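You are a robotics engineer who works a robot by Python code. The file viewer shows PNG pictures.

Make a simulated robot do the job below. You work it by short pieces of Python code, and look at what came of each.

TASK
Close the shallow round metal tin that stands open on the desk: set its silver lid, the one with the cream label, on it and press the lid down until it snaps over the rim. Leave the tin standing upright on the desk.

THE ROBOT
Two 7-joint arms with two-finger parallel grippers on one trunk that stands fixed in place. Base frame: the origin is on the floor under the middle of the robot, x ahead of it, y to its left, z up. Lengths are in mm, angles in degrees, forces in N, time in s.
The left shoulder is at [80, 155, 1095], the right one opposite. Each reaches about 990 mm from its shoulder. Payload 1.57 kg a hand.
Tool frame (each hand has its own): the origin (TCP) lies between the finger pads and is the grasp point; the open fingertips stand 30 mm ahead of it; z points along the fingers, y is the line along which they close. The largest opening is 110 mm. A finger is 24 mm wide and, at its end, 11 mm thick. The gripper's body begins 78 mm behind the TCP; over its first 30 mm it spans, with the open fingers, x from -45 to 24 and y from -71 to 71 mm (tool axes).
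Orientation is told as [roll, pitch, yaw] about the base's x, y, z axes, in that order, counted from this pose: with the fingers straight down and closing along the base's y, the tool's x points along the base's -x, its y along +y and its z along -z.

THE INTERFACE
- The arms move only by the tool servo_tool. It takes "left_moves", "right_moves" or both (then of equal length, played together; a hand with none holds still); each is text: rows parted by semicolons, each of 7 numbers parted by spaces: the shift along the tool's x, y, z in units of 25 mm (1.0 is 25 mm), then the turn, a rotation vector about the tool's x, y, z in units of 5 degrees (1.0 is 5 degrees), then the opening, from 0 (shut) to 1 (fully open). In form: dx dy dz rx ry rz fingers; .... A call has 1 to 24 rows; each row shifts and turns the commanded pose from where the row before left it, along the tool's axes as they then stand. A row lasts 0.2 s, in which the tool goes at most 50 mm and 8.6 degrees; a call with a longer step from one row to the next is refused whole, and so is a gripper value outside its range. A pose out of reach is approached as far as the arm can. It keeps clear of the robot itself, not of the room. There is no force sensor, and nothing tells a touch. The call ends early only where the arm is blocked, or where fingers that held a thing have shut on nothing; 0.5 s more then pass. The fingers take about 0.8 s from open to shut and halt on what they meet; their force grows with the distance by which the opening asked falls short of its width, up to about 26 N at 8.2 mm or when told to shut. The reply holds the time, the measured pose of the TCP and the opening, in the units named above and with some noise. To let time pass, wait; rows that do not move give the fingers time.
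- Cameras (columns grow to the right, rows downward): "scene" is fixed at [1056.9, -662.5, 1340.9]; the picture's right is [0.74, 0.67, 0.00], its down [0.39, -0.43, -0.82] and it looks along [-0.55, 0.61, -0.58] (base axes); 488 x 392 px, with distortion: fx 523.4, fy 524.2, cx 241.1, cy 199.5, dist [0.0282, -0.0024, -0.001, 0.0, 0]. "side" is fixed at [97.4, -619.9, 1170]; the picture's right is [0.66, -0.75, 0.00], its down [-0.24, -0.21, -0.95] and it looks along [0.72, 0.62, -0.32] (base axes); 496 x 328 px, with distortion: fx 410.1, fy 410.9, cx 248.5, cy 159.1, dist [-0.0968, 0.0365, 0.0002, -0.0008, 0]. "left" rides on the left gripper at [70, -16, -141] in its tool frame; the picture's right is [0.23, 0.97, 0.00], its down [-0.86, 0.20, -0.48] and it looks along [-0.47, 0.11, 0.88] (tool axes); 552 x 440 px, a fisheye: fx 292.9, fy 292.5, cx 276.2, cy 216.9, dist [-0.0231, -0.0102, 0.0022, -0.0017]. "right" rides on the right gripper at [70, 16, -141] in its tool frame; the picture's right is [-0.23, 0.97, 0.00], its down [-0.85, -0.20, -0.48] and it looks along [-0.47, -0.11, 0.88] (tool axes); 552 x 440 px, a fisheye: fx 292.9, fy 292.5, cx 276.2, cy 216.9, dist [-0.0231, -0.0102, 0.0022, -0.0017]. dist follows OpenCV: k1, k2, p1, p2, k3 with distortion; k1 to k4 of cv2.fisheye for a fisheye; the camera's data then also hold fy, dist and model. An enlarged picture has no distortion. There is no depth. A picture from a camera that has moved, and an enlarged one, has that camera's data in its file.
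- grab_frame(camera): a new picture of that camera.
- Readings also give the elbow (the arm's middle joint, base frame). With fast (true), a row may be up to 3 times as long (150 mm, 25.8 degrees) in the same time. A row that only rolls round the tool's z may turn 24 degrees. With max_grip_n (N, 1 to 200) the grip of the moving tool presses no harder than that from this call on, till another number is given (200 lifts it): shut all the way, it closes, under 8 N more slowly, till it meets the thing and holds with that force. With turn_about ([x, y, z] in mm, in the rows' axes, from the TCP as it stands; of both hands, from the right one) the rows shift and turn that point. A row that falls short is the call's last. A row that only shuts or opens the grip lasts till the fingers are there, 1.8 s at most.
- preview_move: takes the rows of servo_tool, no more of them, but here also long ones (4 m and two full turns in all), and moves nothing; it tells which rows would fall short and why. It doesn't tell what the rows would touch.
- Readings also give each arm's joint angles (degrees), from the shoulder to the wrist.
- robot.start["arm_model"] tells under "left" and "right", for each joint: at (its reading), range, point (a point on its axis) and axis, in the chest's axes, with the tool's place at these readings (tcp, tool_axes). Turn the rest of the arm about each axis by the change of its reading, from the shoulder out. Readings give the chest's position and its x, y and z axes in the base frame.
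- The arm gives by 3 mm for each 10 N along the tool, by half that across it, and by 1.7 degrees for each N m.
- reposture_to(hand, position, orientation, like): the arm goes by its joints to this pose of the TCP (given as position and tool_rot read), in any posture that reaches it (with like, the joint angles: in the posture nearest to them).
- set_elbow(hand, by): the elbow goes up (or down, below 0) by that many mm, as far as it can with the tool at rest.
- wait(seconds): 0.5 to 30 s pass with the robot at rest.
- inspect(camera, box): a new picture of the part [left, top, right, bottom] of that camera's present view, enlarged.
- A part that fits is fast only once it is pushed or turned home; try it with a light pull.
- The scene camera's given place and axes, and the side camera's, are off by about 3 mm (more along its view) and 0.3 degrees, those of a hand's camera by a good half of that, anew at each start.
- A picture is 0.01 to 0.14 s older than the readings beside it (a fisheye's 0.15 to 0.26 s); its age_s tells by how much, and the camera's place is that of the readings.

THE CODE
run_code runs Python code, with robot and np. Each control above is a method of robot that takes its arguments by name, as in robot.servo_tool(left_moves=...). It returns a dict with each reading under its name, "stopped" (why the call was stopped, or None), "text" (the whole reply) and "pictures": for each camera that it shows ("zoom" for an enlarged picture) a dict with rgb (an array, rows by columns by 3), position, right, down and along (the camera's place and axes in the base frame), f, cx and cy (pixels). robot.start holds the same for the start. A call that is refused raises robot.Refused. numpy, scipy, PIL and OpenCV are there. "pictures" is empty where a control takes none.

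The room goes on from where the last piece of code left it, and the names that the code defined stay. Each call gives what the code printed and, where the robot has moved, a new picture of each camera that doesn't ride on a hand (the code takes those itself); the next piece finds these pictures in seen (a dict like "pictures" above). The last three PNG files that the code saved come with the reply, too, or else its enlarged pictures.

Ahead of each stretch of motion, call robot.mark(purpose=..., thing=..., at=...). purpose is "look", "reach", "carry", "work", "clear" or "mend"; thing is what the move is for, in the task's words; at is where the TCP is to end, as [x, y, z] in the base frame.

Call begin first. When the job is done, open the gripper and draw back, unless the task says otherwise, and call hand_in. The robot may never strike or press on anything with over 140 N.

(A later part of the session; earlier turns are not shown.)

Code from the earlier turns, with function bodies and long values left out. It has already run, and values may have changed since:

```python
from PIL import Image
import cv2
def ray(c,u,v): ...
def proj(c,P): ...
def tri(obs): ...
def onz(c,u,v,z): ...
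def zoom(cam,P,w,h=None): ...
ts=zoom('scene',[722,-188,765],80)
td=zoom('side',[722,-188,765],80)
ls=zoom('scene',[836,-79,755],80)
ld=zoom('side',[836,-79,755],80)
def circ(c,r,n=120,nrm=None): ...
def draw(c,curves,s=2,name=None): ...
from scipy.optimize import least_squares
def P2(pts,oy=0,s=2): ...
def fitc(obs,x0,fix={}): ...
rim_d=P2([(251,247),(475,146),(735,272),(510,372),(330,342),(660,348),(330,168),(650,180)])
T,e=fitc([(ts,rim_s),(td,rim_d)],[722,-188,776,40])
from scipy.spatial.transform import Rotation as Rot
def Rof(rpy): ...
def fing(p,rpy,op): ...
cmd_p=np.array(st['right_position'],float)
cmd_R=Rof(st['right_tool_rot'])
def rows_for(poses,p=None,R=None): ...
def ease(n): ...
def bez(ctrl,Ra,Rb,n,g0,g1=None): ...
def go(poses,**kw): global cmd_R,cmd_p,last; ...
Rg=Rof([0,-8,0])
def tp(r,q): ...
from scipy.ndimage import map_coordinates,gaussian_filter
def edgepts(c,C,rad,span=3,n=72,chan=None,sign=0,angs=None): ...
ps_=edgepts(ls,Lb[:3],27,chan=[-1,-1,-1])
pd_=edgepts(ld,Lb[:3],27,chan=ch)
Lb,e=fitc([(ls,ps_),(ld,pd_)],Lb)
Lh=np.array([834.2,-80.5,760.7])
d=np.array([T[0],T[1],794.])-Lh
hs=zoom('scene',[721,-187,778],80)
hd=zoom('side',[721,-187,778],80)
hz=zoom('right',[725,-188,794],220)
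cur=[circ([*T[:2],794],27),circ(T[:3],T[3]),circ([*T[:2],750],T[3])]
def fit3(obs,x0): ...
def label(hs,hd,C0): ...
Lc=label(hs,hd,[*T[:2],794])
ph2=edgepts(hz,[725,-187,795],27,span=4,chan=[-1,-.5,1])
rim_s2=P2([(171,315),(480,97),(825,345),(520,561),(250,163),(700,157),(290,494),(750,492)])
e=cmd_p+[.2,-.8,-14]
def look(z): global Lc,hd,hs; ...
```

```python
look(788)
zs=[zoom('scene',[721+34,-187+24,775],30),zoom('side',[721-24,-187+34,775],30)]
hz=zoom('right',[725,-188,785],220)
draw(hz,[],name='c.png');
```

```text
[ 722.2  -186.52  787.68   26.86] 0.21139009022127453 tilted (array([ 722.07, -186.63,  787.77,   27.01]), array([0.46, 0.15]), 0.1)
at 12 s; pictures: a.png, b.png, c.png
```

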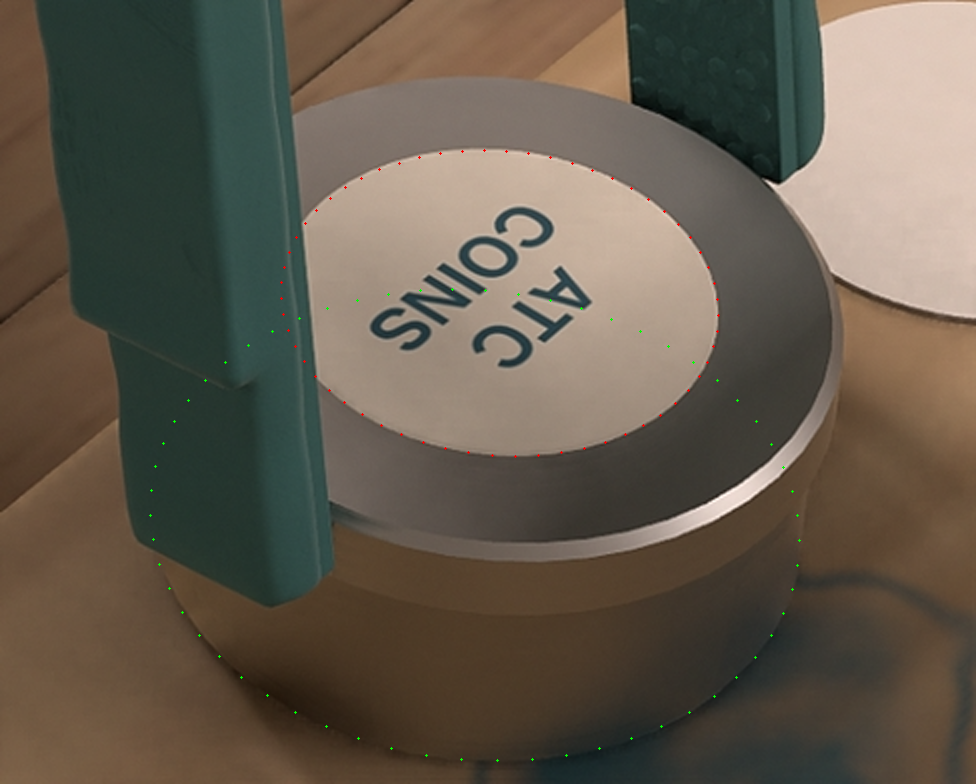

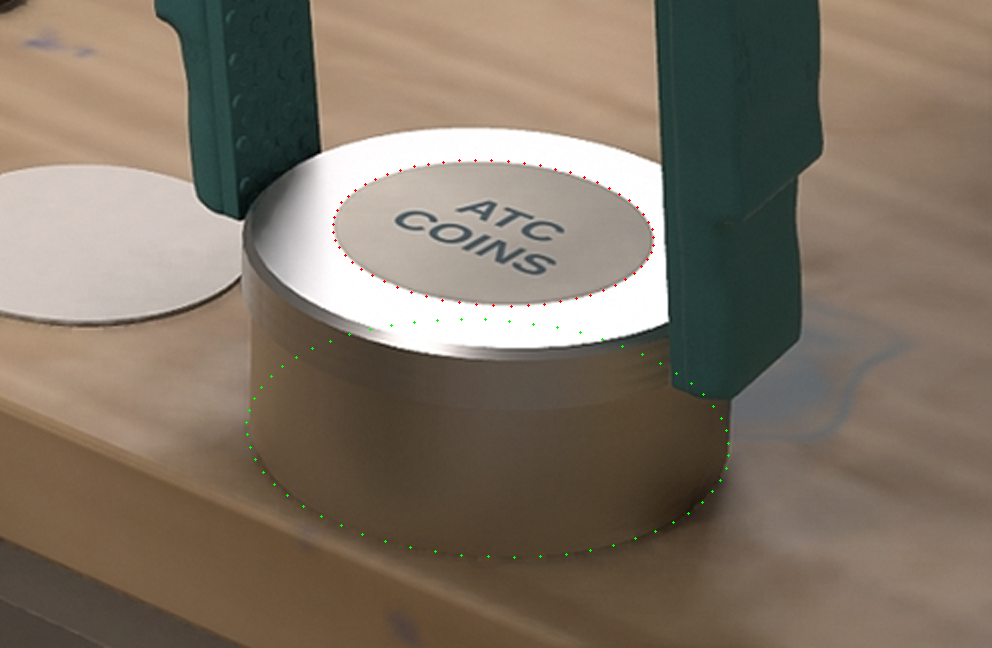

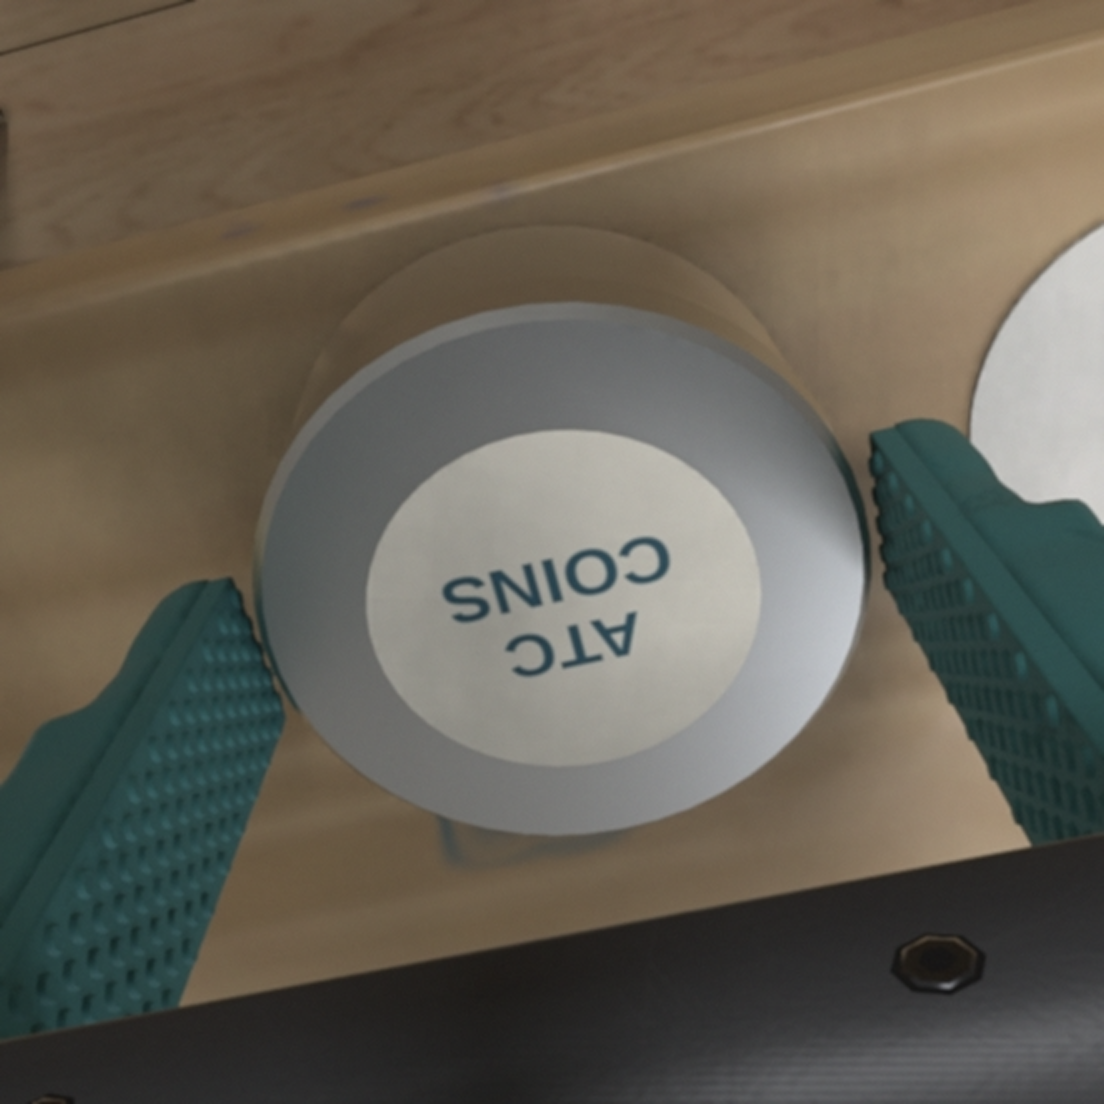

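```python
e=cmd_p+[-.8,-.9,8.6]
robot.mark(purpose='carry',thing='silver lid, centred on the tin rim',at=[721.0,-188.4,812.0])
r=go(bez([cmd_p,cmd_p+[0,0,8.6],e],cmd_R,Rg,3,.6))
look(788)
```

```text
cmd [ 721.2 -190.5  810.1] stopped None 12.9 [718.2, -188.0, 812.9] [0.1, -8.0, -0.1] 88.1 [2.9, 54.1, -1.5, 83.7, -13.1, 34.0, 6.2]
[ 719.76 -188.09  789.41   26.78] 0.30387389203681897 tilted (array([ 719.53, -188.27,  789.56,   27.02]), array([0.65, 0.23]), 0.13)
at 13 s; pictures: scene, side, a.png, b.png
```

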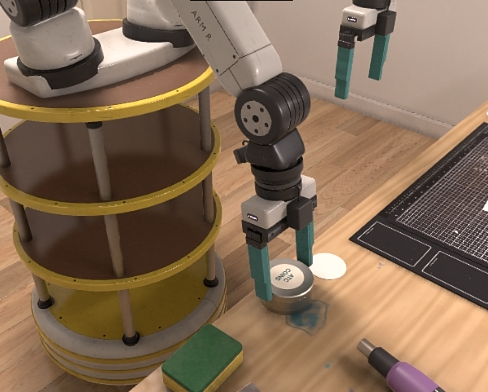

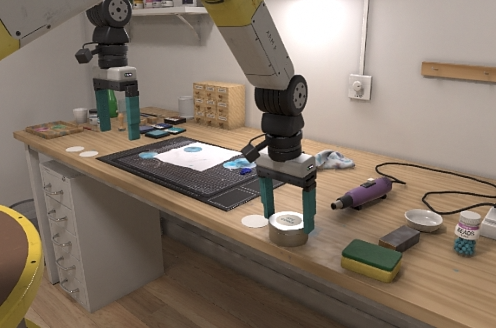

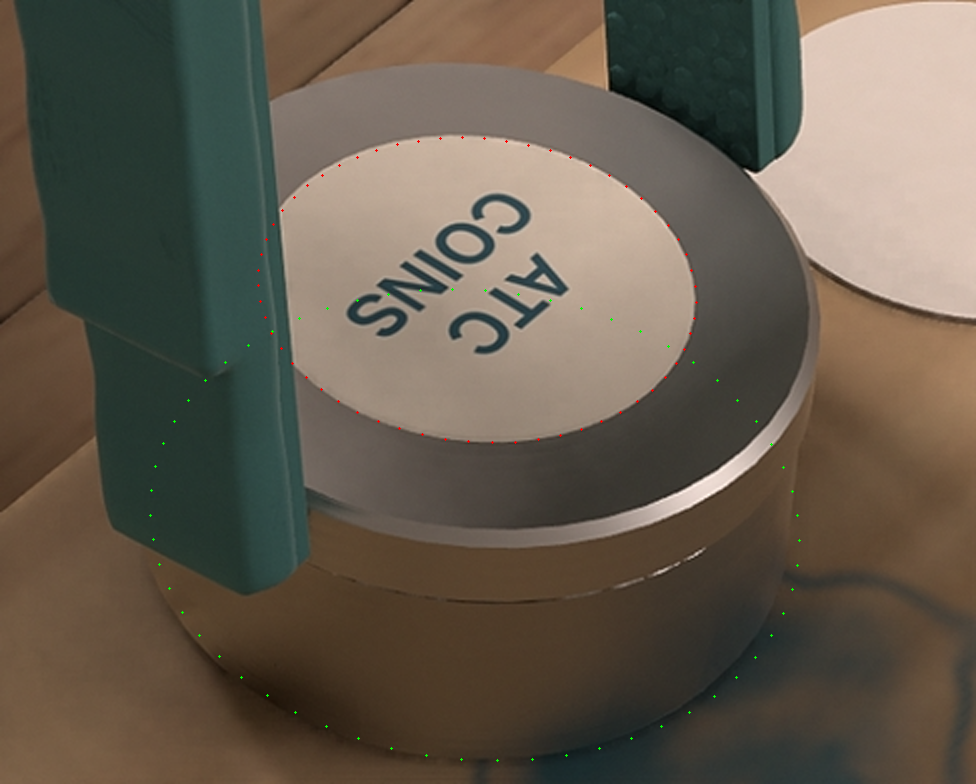

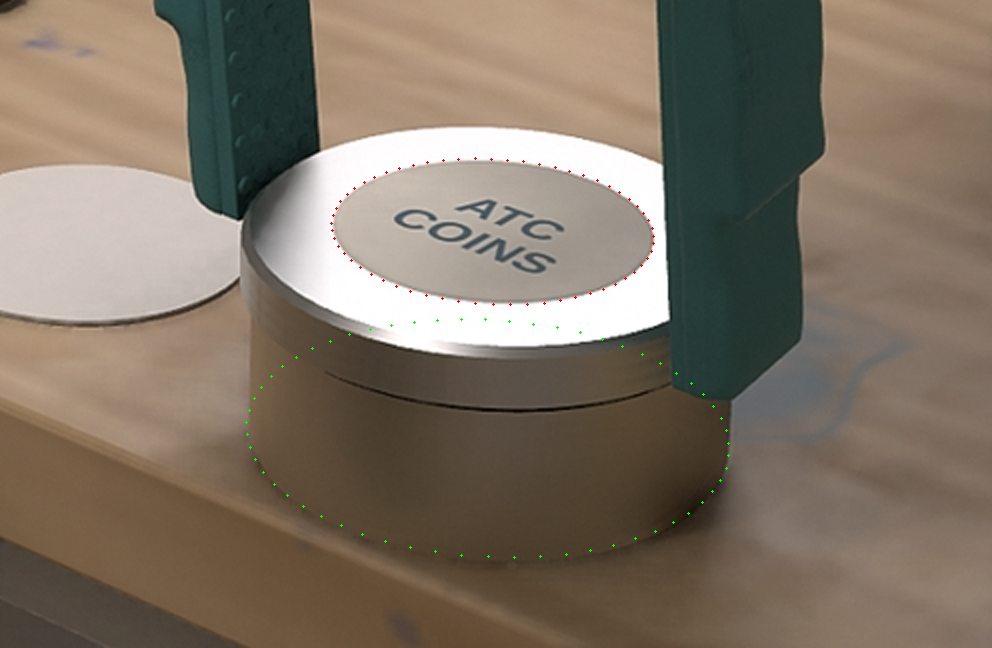

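```python
def avgzoom(cam,P,w,n=4):
    zs=[zoom(cam,P,w) for i in range(n)];z=dict(zs[0]);z['rgb']=np.mean([q['rgb'] for q in zs],0).round().astype(np.uint8);return z
def strip(c,C,zs=np.arange(792,744,-.1),us=np.arange(-48,48,.1)):
    v=np.array(C[:2])-c['position'][:2];v/=np.linalg.norm(v);lat=np.array([v[1],-v[0],0])
    P=np.array([C[0],C[1],0])+us[None,:,None]*lat+zs[:,None,None]*np.array([0,0,1.])
    X=P-c['position'];u=c['f']*(X@c['right'])/(X@c['along'])+c['cx'];w=c['f']*(X@c['down'])/(X@c['along'])+c['cy']
    return cv2.remap(c['rgb'],u.astype('f4'),w.astype('f4'),cv2.INTER_CUBIC),lat,us,zs
def sil(c,C,z0,z1,r0=41):
    im,lat,us,zs=strip(c,C);m=(zs>=z0)&(zs<=z1)
    pr=gaussian_filter(im[m].astype(float).mean(0),(1.5,0));g=np.linalg.norm(np.gradient(pr,axis=0),axis=1);o=[]
    for s in(-1,1):
        k=np.abs(us-s*r0)<3;o.append((round(float(us[k][g[k].argmax()]),2),round(float(g[k].max()),1)))
    return o,lat.round(3)
ts2=avgzoom('scene',[722,-188,765],80); td2=avgzoom('side',[722,-188,765],80)
for n,c in(('ts',ts),('ts2',ts2),('td',td),('td2',td2)): print(n,sil(c,T,752,760),sil(c,T,762,772),sil(c,T,780,786,42.5)[0])
def enh(im): 
    im=im.astype(float);return np.clip((im-30)*1.7,0,255).astype(np.uint8)
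Image.fromarray(np.vstack([enh(strip(ts,T)[0]),enh(strip(ts2,T)[0])])).save('a.png')
Image.fromarray(np.vstack([enh(strip(td,T)[0]),enh(strip(td2,T)[0])])).save('b.png')
```

```text
ts ([(-41.2, 3.9), (41.2, 10.1)], array([0.817, 0.577, 0.   ])) ([(-41.3, 7.0), (38.9, 4.7)], array([0.817, 0.577, 0.   ])) [(-40.5, 2.9), (39.9, 6.4)]
ts2 ([(-40.2, 0.1), (39.6, 4.9)], array([0.817, 0.577, 0.   ])) ([(-38.1, 0.2), (38.0, 2.8)], array([0.817, 0.577, 0.   ])) [(-43.7, 0.2), (40.7, 4.8)]
td ([(-40.9, 9.3), (40.9, 14.4)], array([ 0.57 , -0.822,  0.   ])) ([(-40.8, 9.3), (40.9, 14.9)], array([ 0.57 , -0.822,  0.   ])) [(-40.6, 17.7), (39.5, 3.3)]
td2 ([(-40.8, 7.7), (41.1, 16.0)], array([ 0.57 , -0.822,  0.   ])) ([(-40.8, 7.0), (39.9, 0.5)], array([ 0.57 , -0.822,  0.   ])) [(-42.8, 28.5), (41.0, 0.2)]
at 13 s; pictures: a.png, b.png
```

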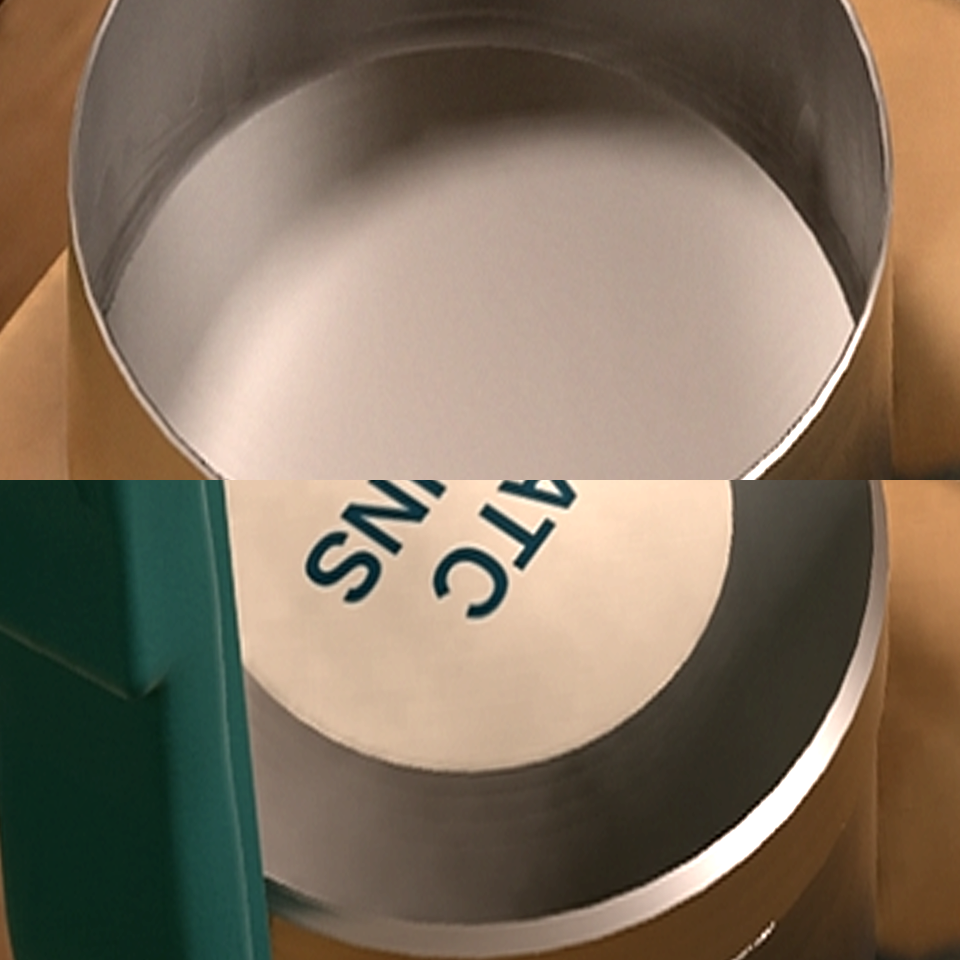

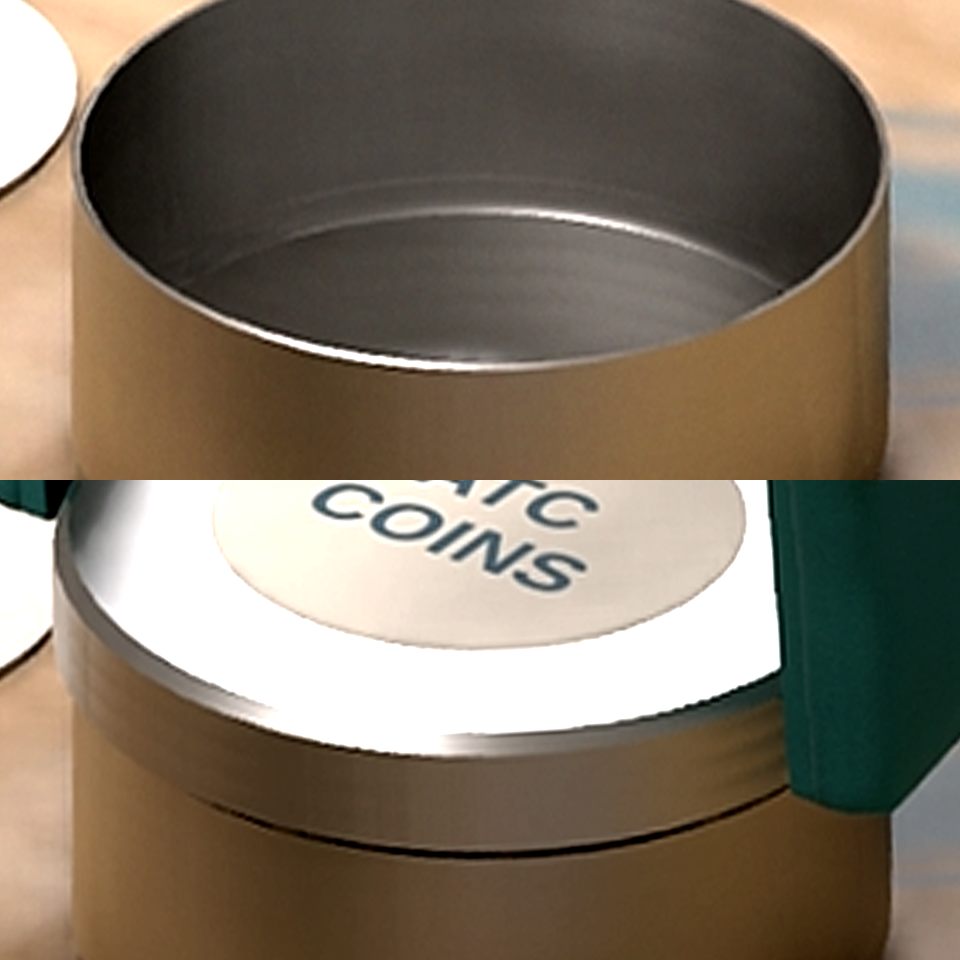

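```python
T[:2]+=-1.6*np.array([.817,.577])+.1*np.array([.57,-.822]);print(T)
robot.mark(purpose='work',thing='press the lid onto the tin',at=[719.2,-188.8,804.0])
b=cmd_p+[.4,-.2,0]
r=go([(b+[0,0,-z],Rg,.6) for z in(1,3,5,6.5,7.5,8)])
look(786)
for n,c in(('s',hs),('d',hd)): print(n,sil(c,T,752,760),sil(c,T,778,783,42.5)[0])
```

```text
[ 720.00646328 -188.39773531  777.16394033   41.13408227]
cmd [ 721.6 -190.7  802.1] stopped None 14.2 [721.0, -190.1, 811.7] [0.4, -8.1, -0.2] 88.1 [3.2, 54.6, -1.2, 82.9, -13.0, 34.2, 5.9]
[ 721.58 -188.97  787.8    26.88] 0.2193200625552871 tilted (array([ 721.46, -189.06,  787.87,   26.99]), array([0.47, 0.02]), 0.11)
s ([(-43.9, 0.2), (41.8, 3.6)], array([0.815, 0.579, 0.   ])) [(-41.0, 0.2), (42.0, 12.6)]
d ([(-40.6, 9.4), (41.2, 12.2)], array([ 0.57 , -0.822,  0.   ])) [(-40.3, 6.7), (40.1, 0.4)]
at 14 s; pictures: scene, side, a.png, b.png
```

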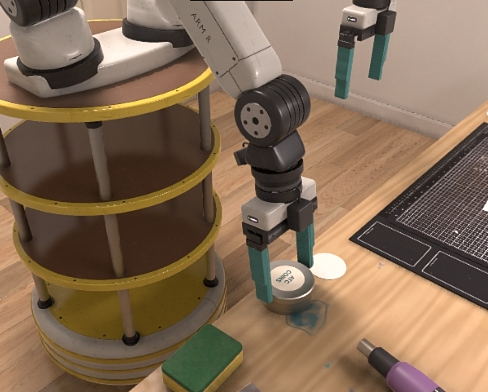

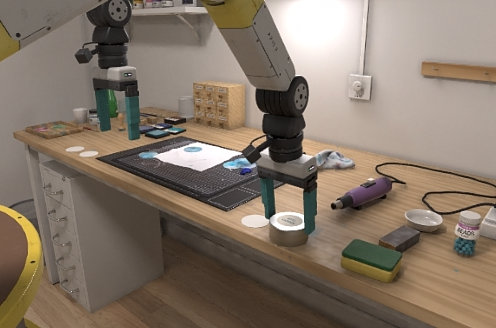

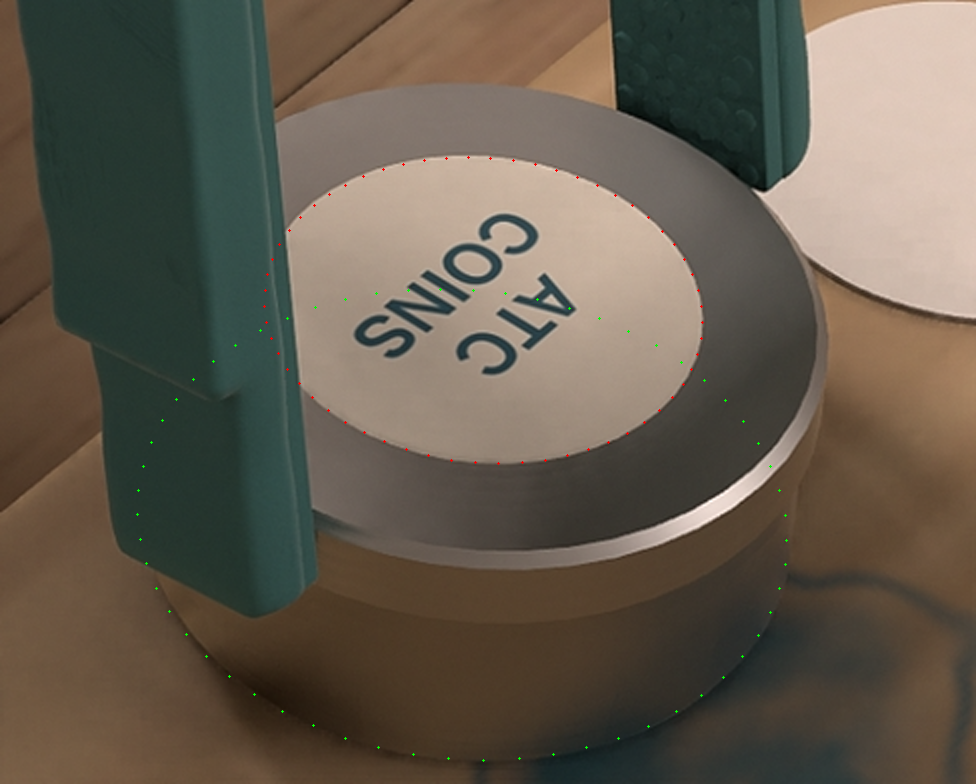

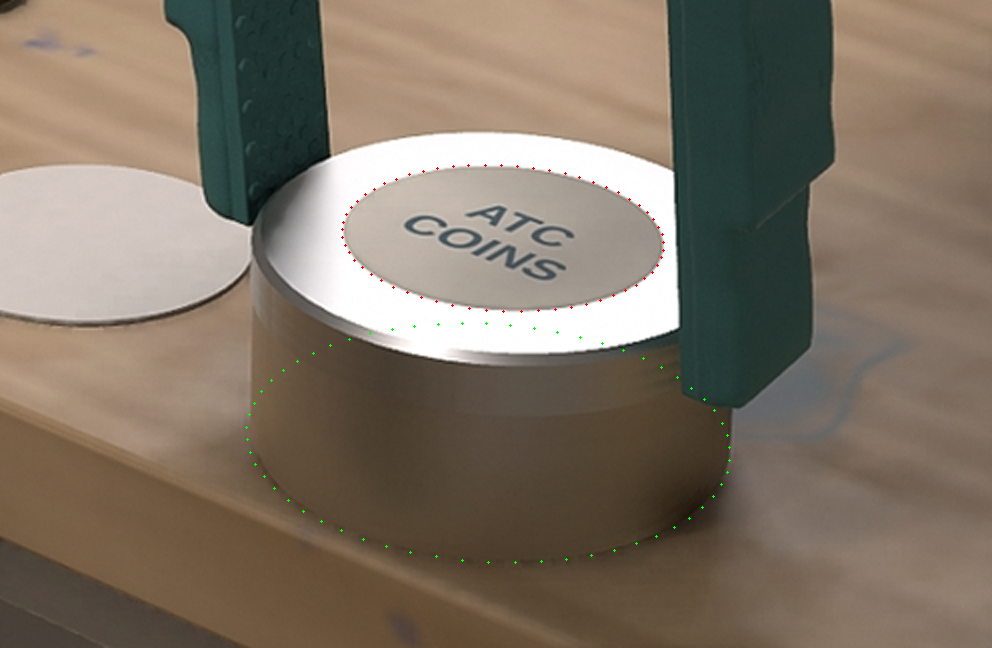

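```python
T[:2]+=.6*np.array([.817,.577])+.3*np.array([.57,-.822]);print(T)
b=cmd_p.copy()
r=go([(b+np.array([-.8,.6,-8.5])*s,Rg,.6) for s in ease(5)])
zz=r['right_position'][2]-23.9
look(zz)
for n,c in(('s',hs),('d',hd)): print(n,sil(c,T,752,760),sil(c,T,778,783,42.5)[0])
```

```text
[ 720.66766328 -188.29813531  777.16394033   41.13408227]
cmd [ 720.8 -190.1  793.6] stopped None 15.5 [722.0, -190.1, 800.9] [0.0, -8.4, -0.2] 88.2 [2.9, 55.5, -1.7, 83.0, -13.2, 32.8, 6.3]
[ 720.68 -185.4   776.39   26.61] 1.6350557145108977 tilted (array([ 720.95, -185.04,  776.2 ,   26.33]), array([-0.58, -0.71]), 1.67)
s ([(-43.6, 0.3), (40.6, 3.4)], array([0.816, 0.578, 0.   ])) [(-42.9, 0.2), (42.9, 11.7)]
d ([(-40.8, 6.6), (42.0, 0.5)], array([ 0.569, -0.822,  0.   ])) [(-40.8, 32.0), (40.9, 0.5)]
at 16 s; pictures: scene, side, a.png, b.png
```

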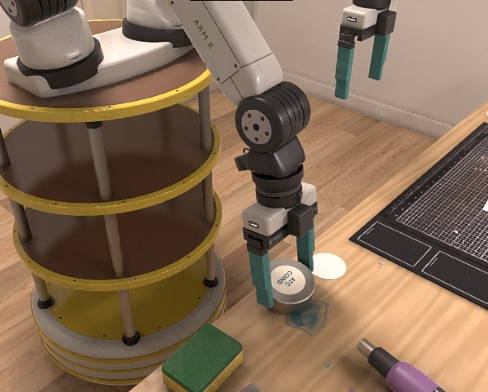

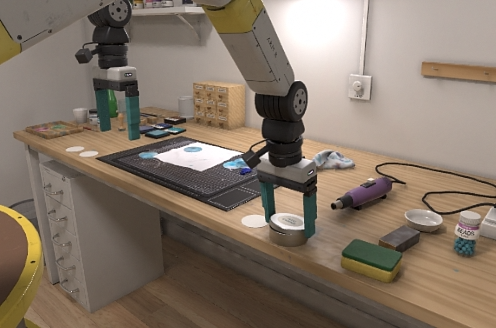

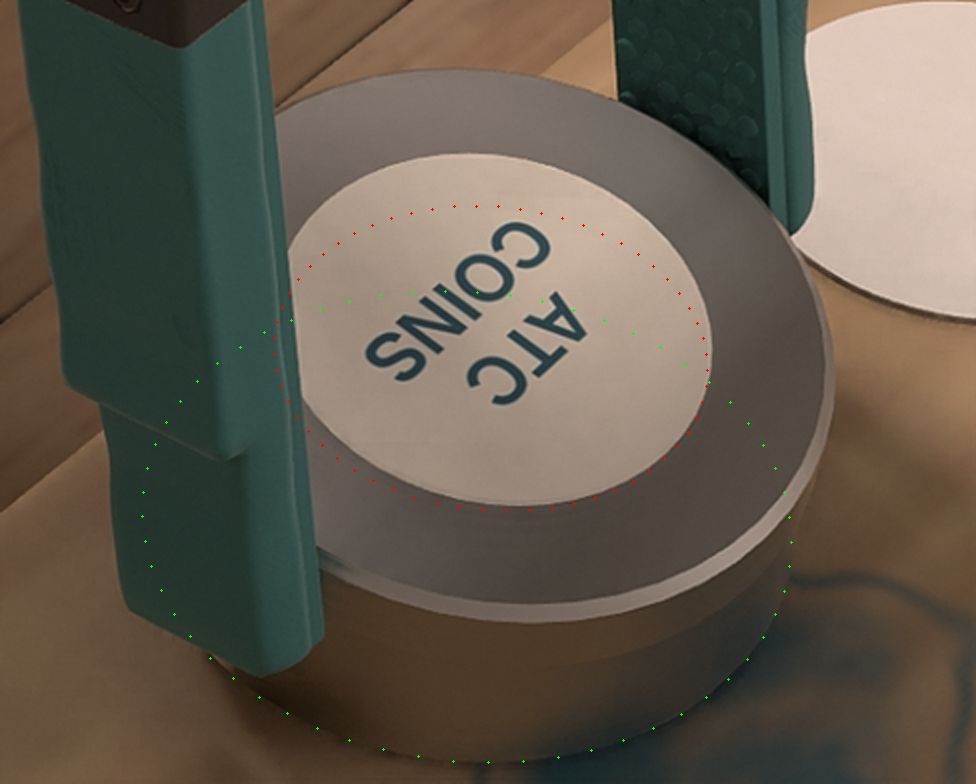

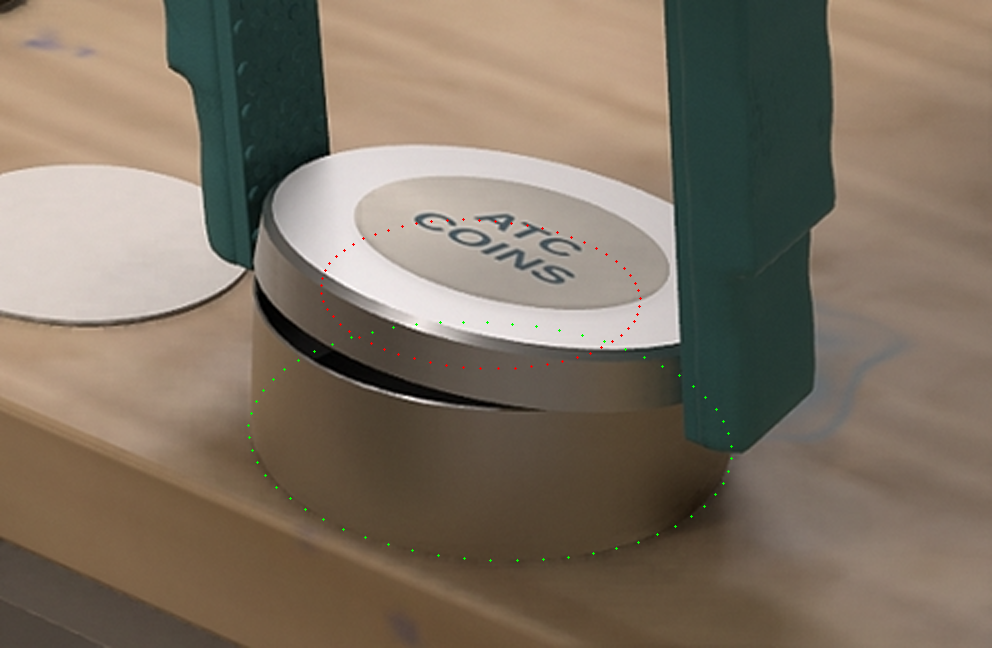

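```python
def circ3(x,rad=None,dz=0,n=60,angs=None):
    nn=np.array([x[4],x[5],1.]);nn/=np.linalg.norm(nn);ex=np.cross([0,1,0],nn);ex/=np.linalg.norm(ex);ey=np.cross(nn,ex)
    a=np.radians(np.linspace(0,360,n,endpoint=False) if angs is None else angs)
    return np.array(x[:3])+dz*nn+(rad or x[3])*(np.outer(np.cos(a),ex)+np.outer(np.sin(a),ey))
def edge3(c,x,angs,span=2,chan=None):
    im=c['rgb'].astype(float);im=np.stack([gaussian_filter(im[...,k],.8) for k in range(3)],-1);out=[]
    for P in circ3(x,1.,angs=angs):
        uv=proj(c,np.array(x[:3])+np.outer(np.linspace(x[3]-span,x[3]+span,81),P-x[:3]))
        v=np.stack([map_coordinates(im[...,k],[uv[:,1],uv[:,0]],order=3) for k in range(3)],1)
        if ((v[:,1]-v[:,0])>15).any(): continue
        gr=np.gradient(v,axis=0);gm=np.linalg.norm(gr,axis=1) if chan is None else gr@np.array(chan);i=gm.argmax()
        if 1<i<79: out.append(tuple(uv[i]))
    return out
def fit6(obs,x0):
    def res(p):
        x=np.array([*p[:3],27,*p[3:]]);n=np.array([x[4],x[5],1]);n/=np.linalg.norm(n);out=[]
        for c,D in obs_:
            P=c['position']+D*(((x[:3]-c['position'])@n)/(D@n))[:,None];out+=list(np.linalg.norm(P-x[:3],axis=1)-27)
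        return out
    obs_=[(c,np.array([ray(c,u,v) for u,v in pts])) for c,pts in obs]
    s=least_squares(res,[*x0[:3],*x0[4:]],loss='soft_l1',f_scale=.2,x_scale=[1,1,1,.02,.02]);return np.array([*s.x[:3],27,*s.x[3:]]),float(np.std(s.fun))
def lid6(x,new=True,spans=(3,2,1.2)):
    global hs,hd
    if new: hs=avgzoom('scene',[721,-187,772],80,2);hd=avgzoom('side',[721,-187,772],80,2)
    x=np.array(x,float);A=np.arange(0,360,4)
    for sp in spans: x,e=fit6([(hs,edge3(hs,x,A,sp,[-1,-1,-1])),(hd,edge3(hd,x,A,sp))],x)
    nn=np.array([x[4],x[5],1.]);nn/=np.linalg.norm(nn)
    print('top',x[:3].round(2),'lean',np.degrees(np.arctan(x[4:])).round(2),'err',round(e,2),'mouth',(x[:3]-10.5*nn).round(2))
    for n,c in(('s',hs),('d',hd)): print(n,sil(c,T,752,760))
    cur=[circ3(x),circ([*T[:2],750],T[3],60),circ3(x,42.5,-10.5),circ(T[:3],41,60)]
    draw(hs,cur,name='a.png');draw(hd,cur,name='b.png');return x
x,e=fit6([(hs,P2([(470,153),(712,350),(515,505),(350,191),(620,200),(350,446),(650,470)])),(hd,P2([(355,215),(455,176),(669,268),(565,309),(420,280),(600,207)]))],[722,-190,786,27,.1,-.1])
X=lid6(x)
hz=zoom('right',[725,-188,785],220);draw(hz,[],name='c.png');
```

```text
top [ 723.67 -189.46  786.25] lean [ 8.12 -3.72] err 0.16 mouth [ 722.19 -188.79  775.88]
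s ([(-39.9, 0.2), (40.7, 3.3)], array([0.816, 0.578, 0.   ]))
d ([(-40.8, 6.6), (41.9, 0.5)], array([ 0.569, -0.822,  0.   ]))
at 16 s; pictures: a.png, b.png, c.png
```

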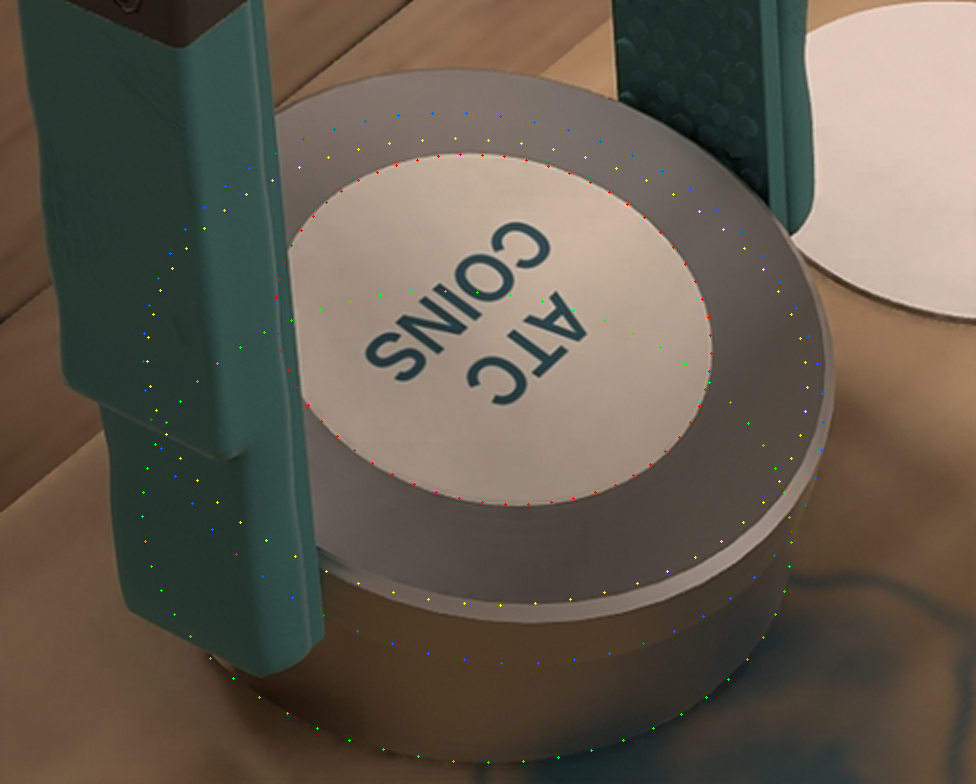

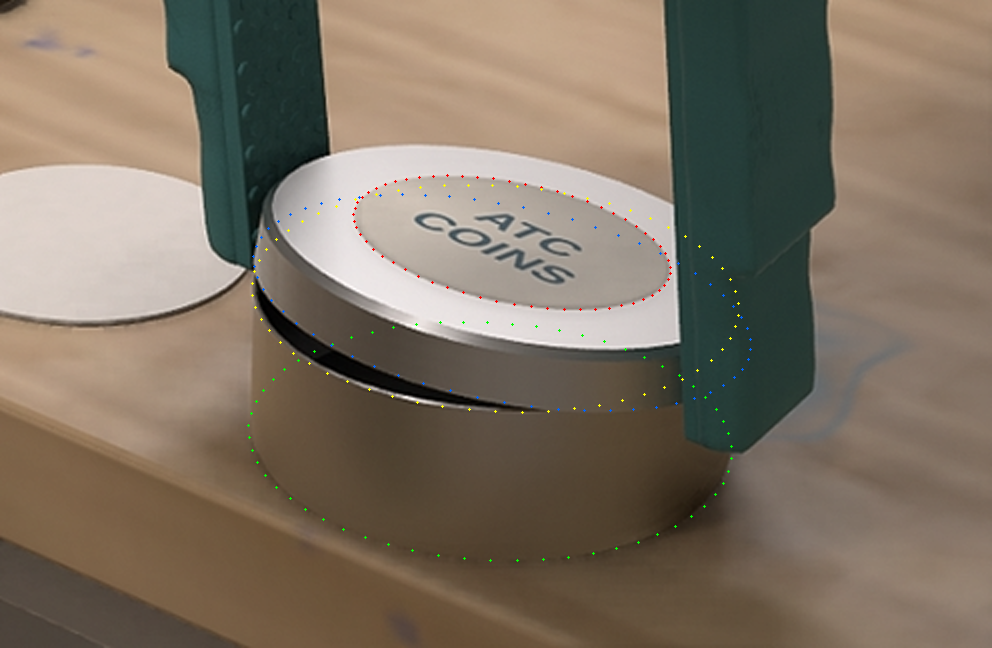

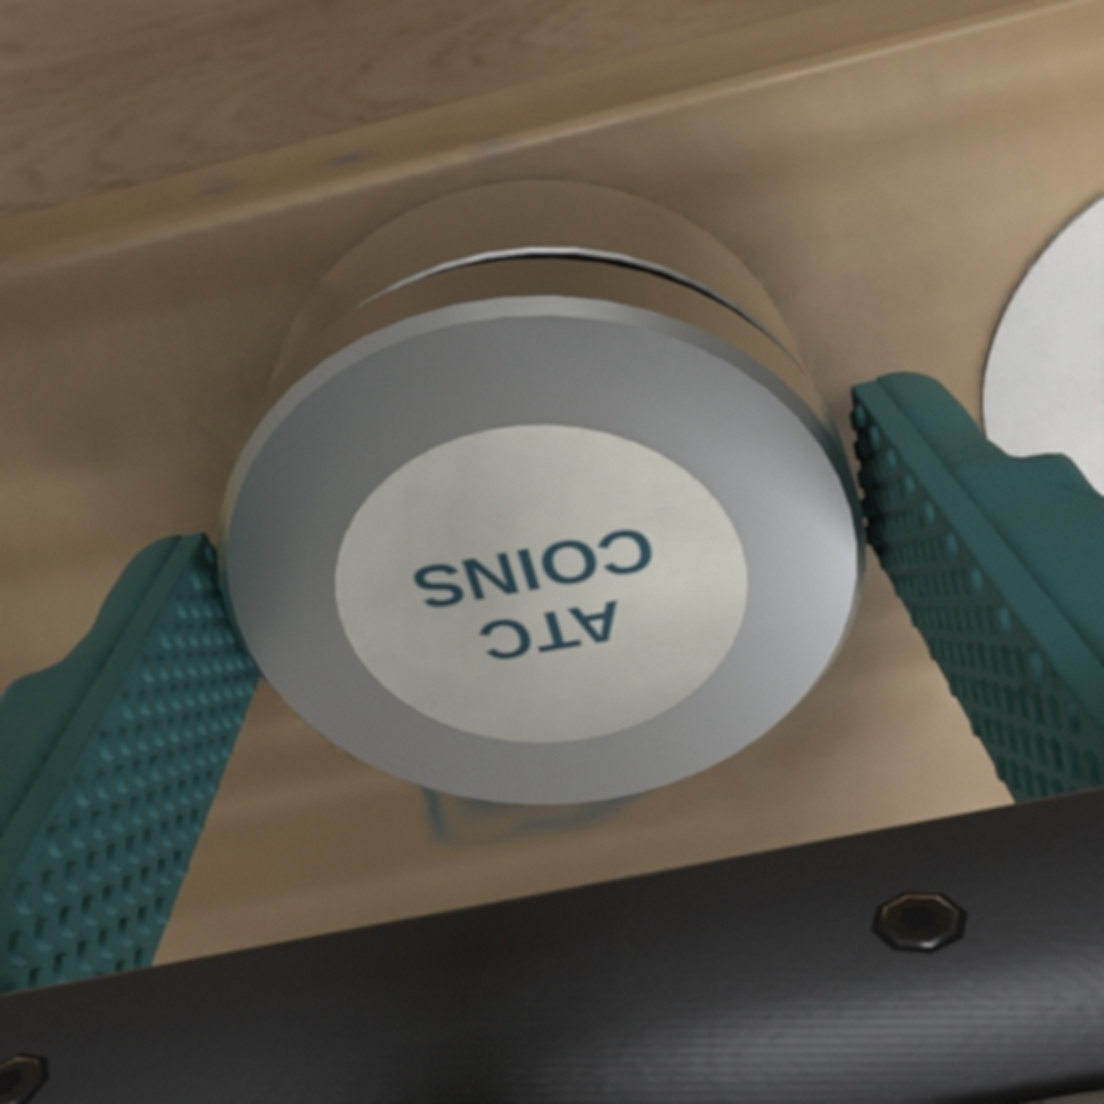

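```python
T[:2]+=-.5*np.array([.817,.577])+.1*np.array([.57,-.822]);print(T)
lean=np.array([8.15,-3.8]);th=np.linalg.norm(lean);u=np.array([*lean/th,0]);ax=np.cross(u,[0,0,1])
arm=np.array([41.4,-16.3,-30.6]);piv0=cmd_p+arm;Rb=cmd_R.copy()
def hook(up,back,ang):
    Q=Rot.from_rotvec(ax*ang,degrees=True).as_matrix()
    return (piv0+[0,0,up]-u*back-Q@arm,Q@Rb,.6)
print('normal after',Rot.from_rotvec(ax*th,degrees=True).apply([X[4],X[5],1]))
robot.mark(purpose='mend',thing='silver lid, centred and level on the tin',at=list((hook(6,6,th)[0]+[0,1,2]).round(1)))
r=go([hook(2.5,0,0),hook(6,0,0),hook(8.3,.7,.2),hook(8.7,2,.7),hook(8.7,3,1)])
x=X.copy();x[:3]+=[-3,1.2,2.5];x[4:]*=.9
X1=lid6(x)
hz=zoom('right',[725,-188,785],220);draw(hz,[],name='c.png');
```

```text
[ 720.31616328 -188.66883531  777.16394033   41.13408227]
normal after [-8.14680113e-04  1.89850374e-03  1.01219994e+00]
cmd [ 717.6 -188.6  801.5] stopped None 17.0 [718.8, -186.0, 803.0] [-0.2, -9.0, -0.1] 88.1 [2.3, 54.6, -2.2, 85.0, -13.5, 31.3, 6.9]
top [ 719.51 -187.99  788.27] lean [ 6.02 -4.67] err 0.44 mouth [ 718.41 -187.14  777.86]
s ([(-44.0, 0.1), (39.2, 4.8)], array([0.815, 0.579, 0.   ]))
d ([(-43.4, 0.9), (43.6, 1.9)], array([ 0.569, -0.822,  0.   ]))
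at 17 s; pictures: scene, side, a.png, b.png, c.png
```

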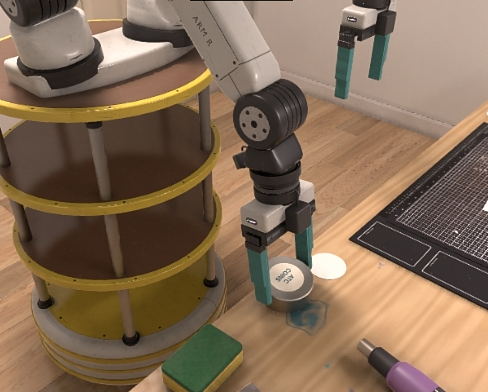

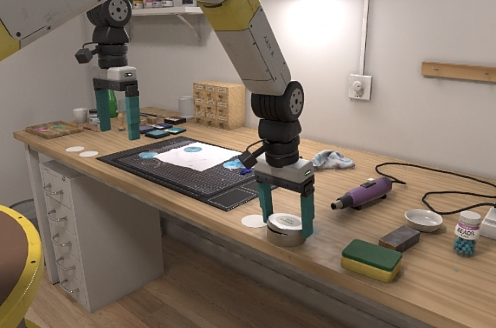

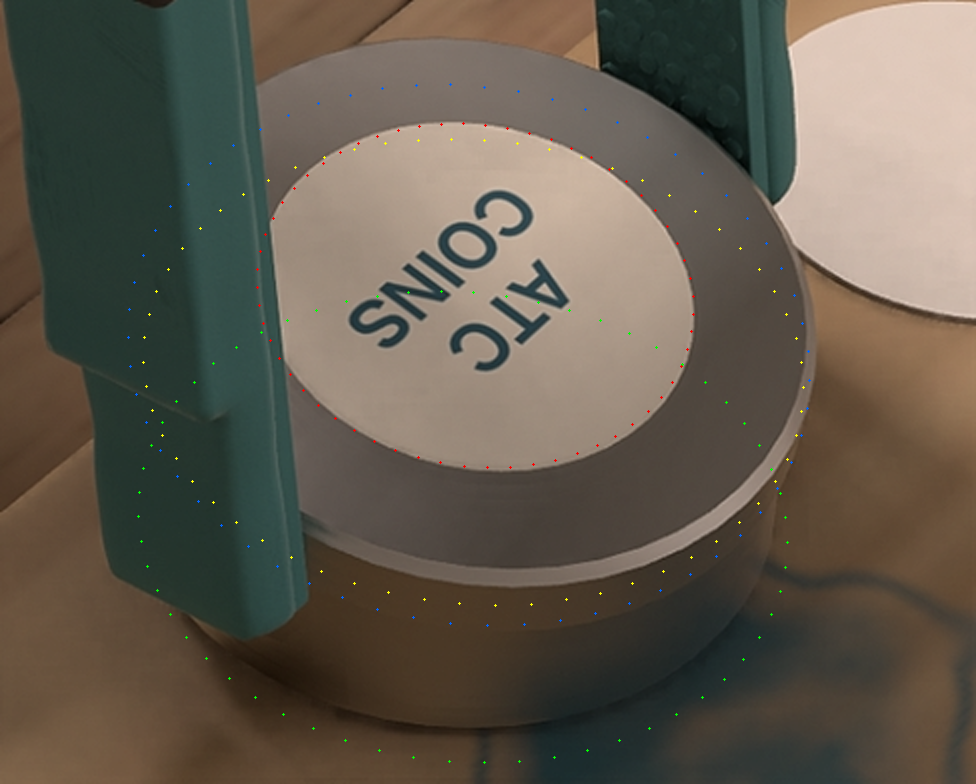

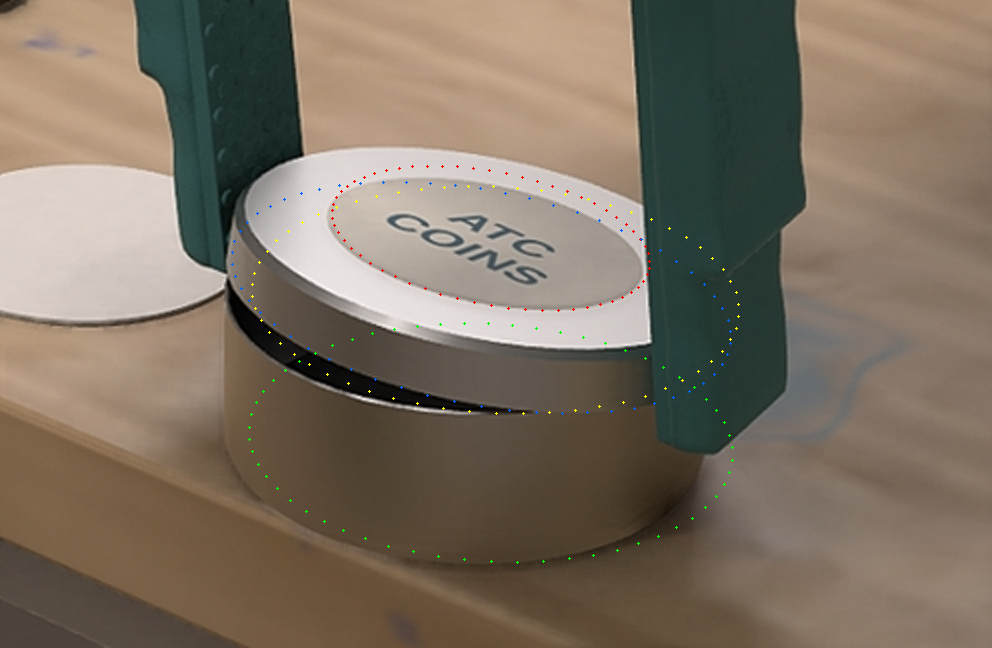

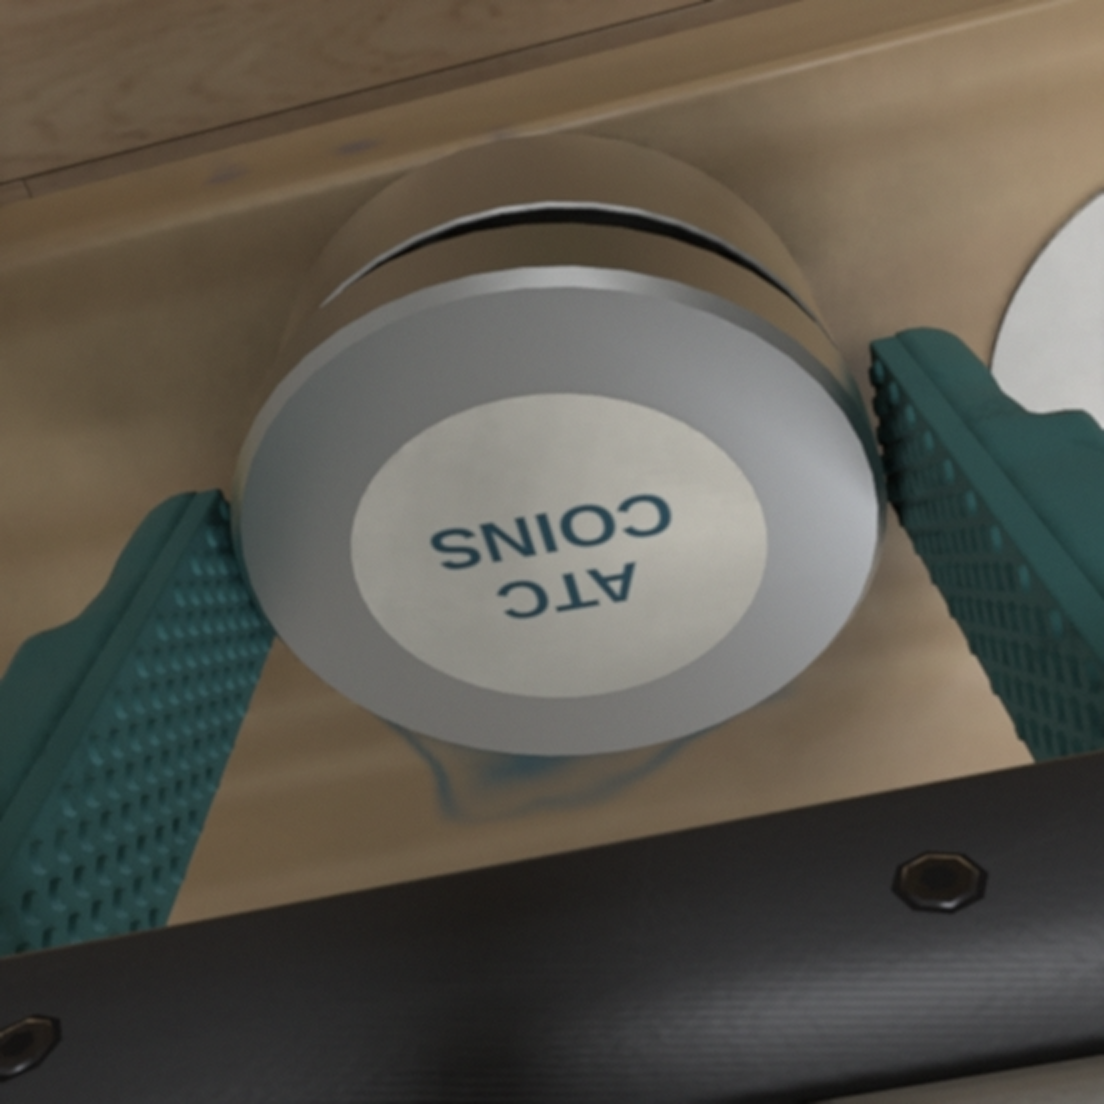

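```python
x,e=fit6([(hs,P2([(450,122),(694,317),(500,471),(330,160),(600,166),(630,435)])),(hd,P2([(328,215),(430,177),(644,266),(540,307)]))],[717,-188,787,27,.1,-.1])
X1=lid6(x,new=False)
T2=T.copy();T2[:2]+=[-5.5,2]
for n,c in(('s',hs),('d',hd)): print(n,sil(c,T2,751,755),sil(c,T2,757,762)[0],sil(c,T2,764,769)[0],sil(c,T2,770,775)[0])
print('bottom',fitc([(hs,P2([(470,727),(300,699),(650,688),(740,612)])),(hd,P2([(480,563),(600,551),(670,518),(300,520)]))],[715,-186,750,41],dict(r=41.13)))
print('rim',fitc([(hd,P2([(450,413),(350,394),(270,353),(232,312)]))],[715,-186,777.15,41],dict(r=40.9,z=777.15)))
print('desk edge',onz(ts,0,241,749.2),onz(ts,301,0,749.2))
Image.fromarray(np.vstack([enh(strip(hs,T2,np.arange(795,700,-.1))[0])])).save('c.png')
```

```text
top [ 719.03 -187.06  787.08] lean [ 8.57 -3.55] err 0.16 mouth [ 717.47 -186.41  776.72]
s ([(-44.0, 0.1), (39.2, 4.8)], array([0.815, 0.579, 0.   ]))
d ([(-43.4, 0.9), (43.6, 1.9)], array([ 0.569, -0.822,  0.   ]))
s ([(-44.0, 11.9), (39.3, 7.0)], array([0.812, 0.584, 0.   ])) [(-44.0, 0.9), (42.4, 6.3)] [(-40.7, 0.3), (43.0, 7.2)] [(-40.7, 0.2), (43.9, 6.7)]
d ([(-41.5, 2.2), (43.9, 3.8)], array([ 0.574, -0.819,  0.   ])) [(-40.6, 9.5), (38.3, 0.5)] [(-40.7, 11.2), (41.0, 0.5)] [(-40.4, 9.5), (40.6, 0.5)]
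bottom (array([ 716.17427134, -187.05452626,  751.05234635,   41.13      ]), 0.36764607146004197)
rim (array([ 717.30744869, -186.04211406,  777.15      ,   40.9       ]), 0.2572595982202032)
desk edge [ 675.61648134 -230.05581193  749.2       ] [ 676.53790828 -103.86419218  749.2       ]
at 17 s; pictures: a.png, b.png, c.png
```

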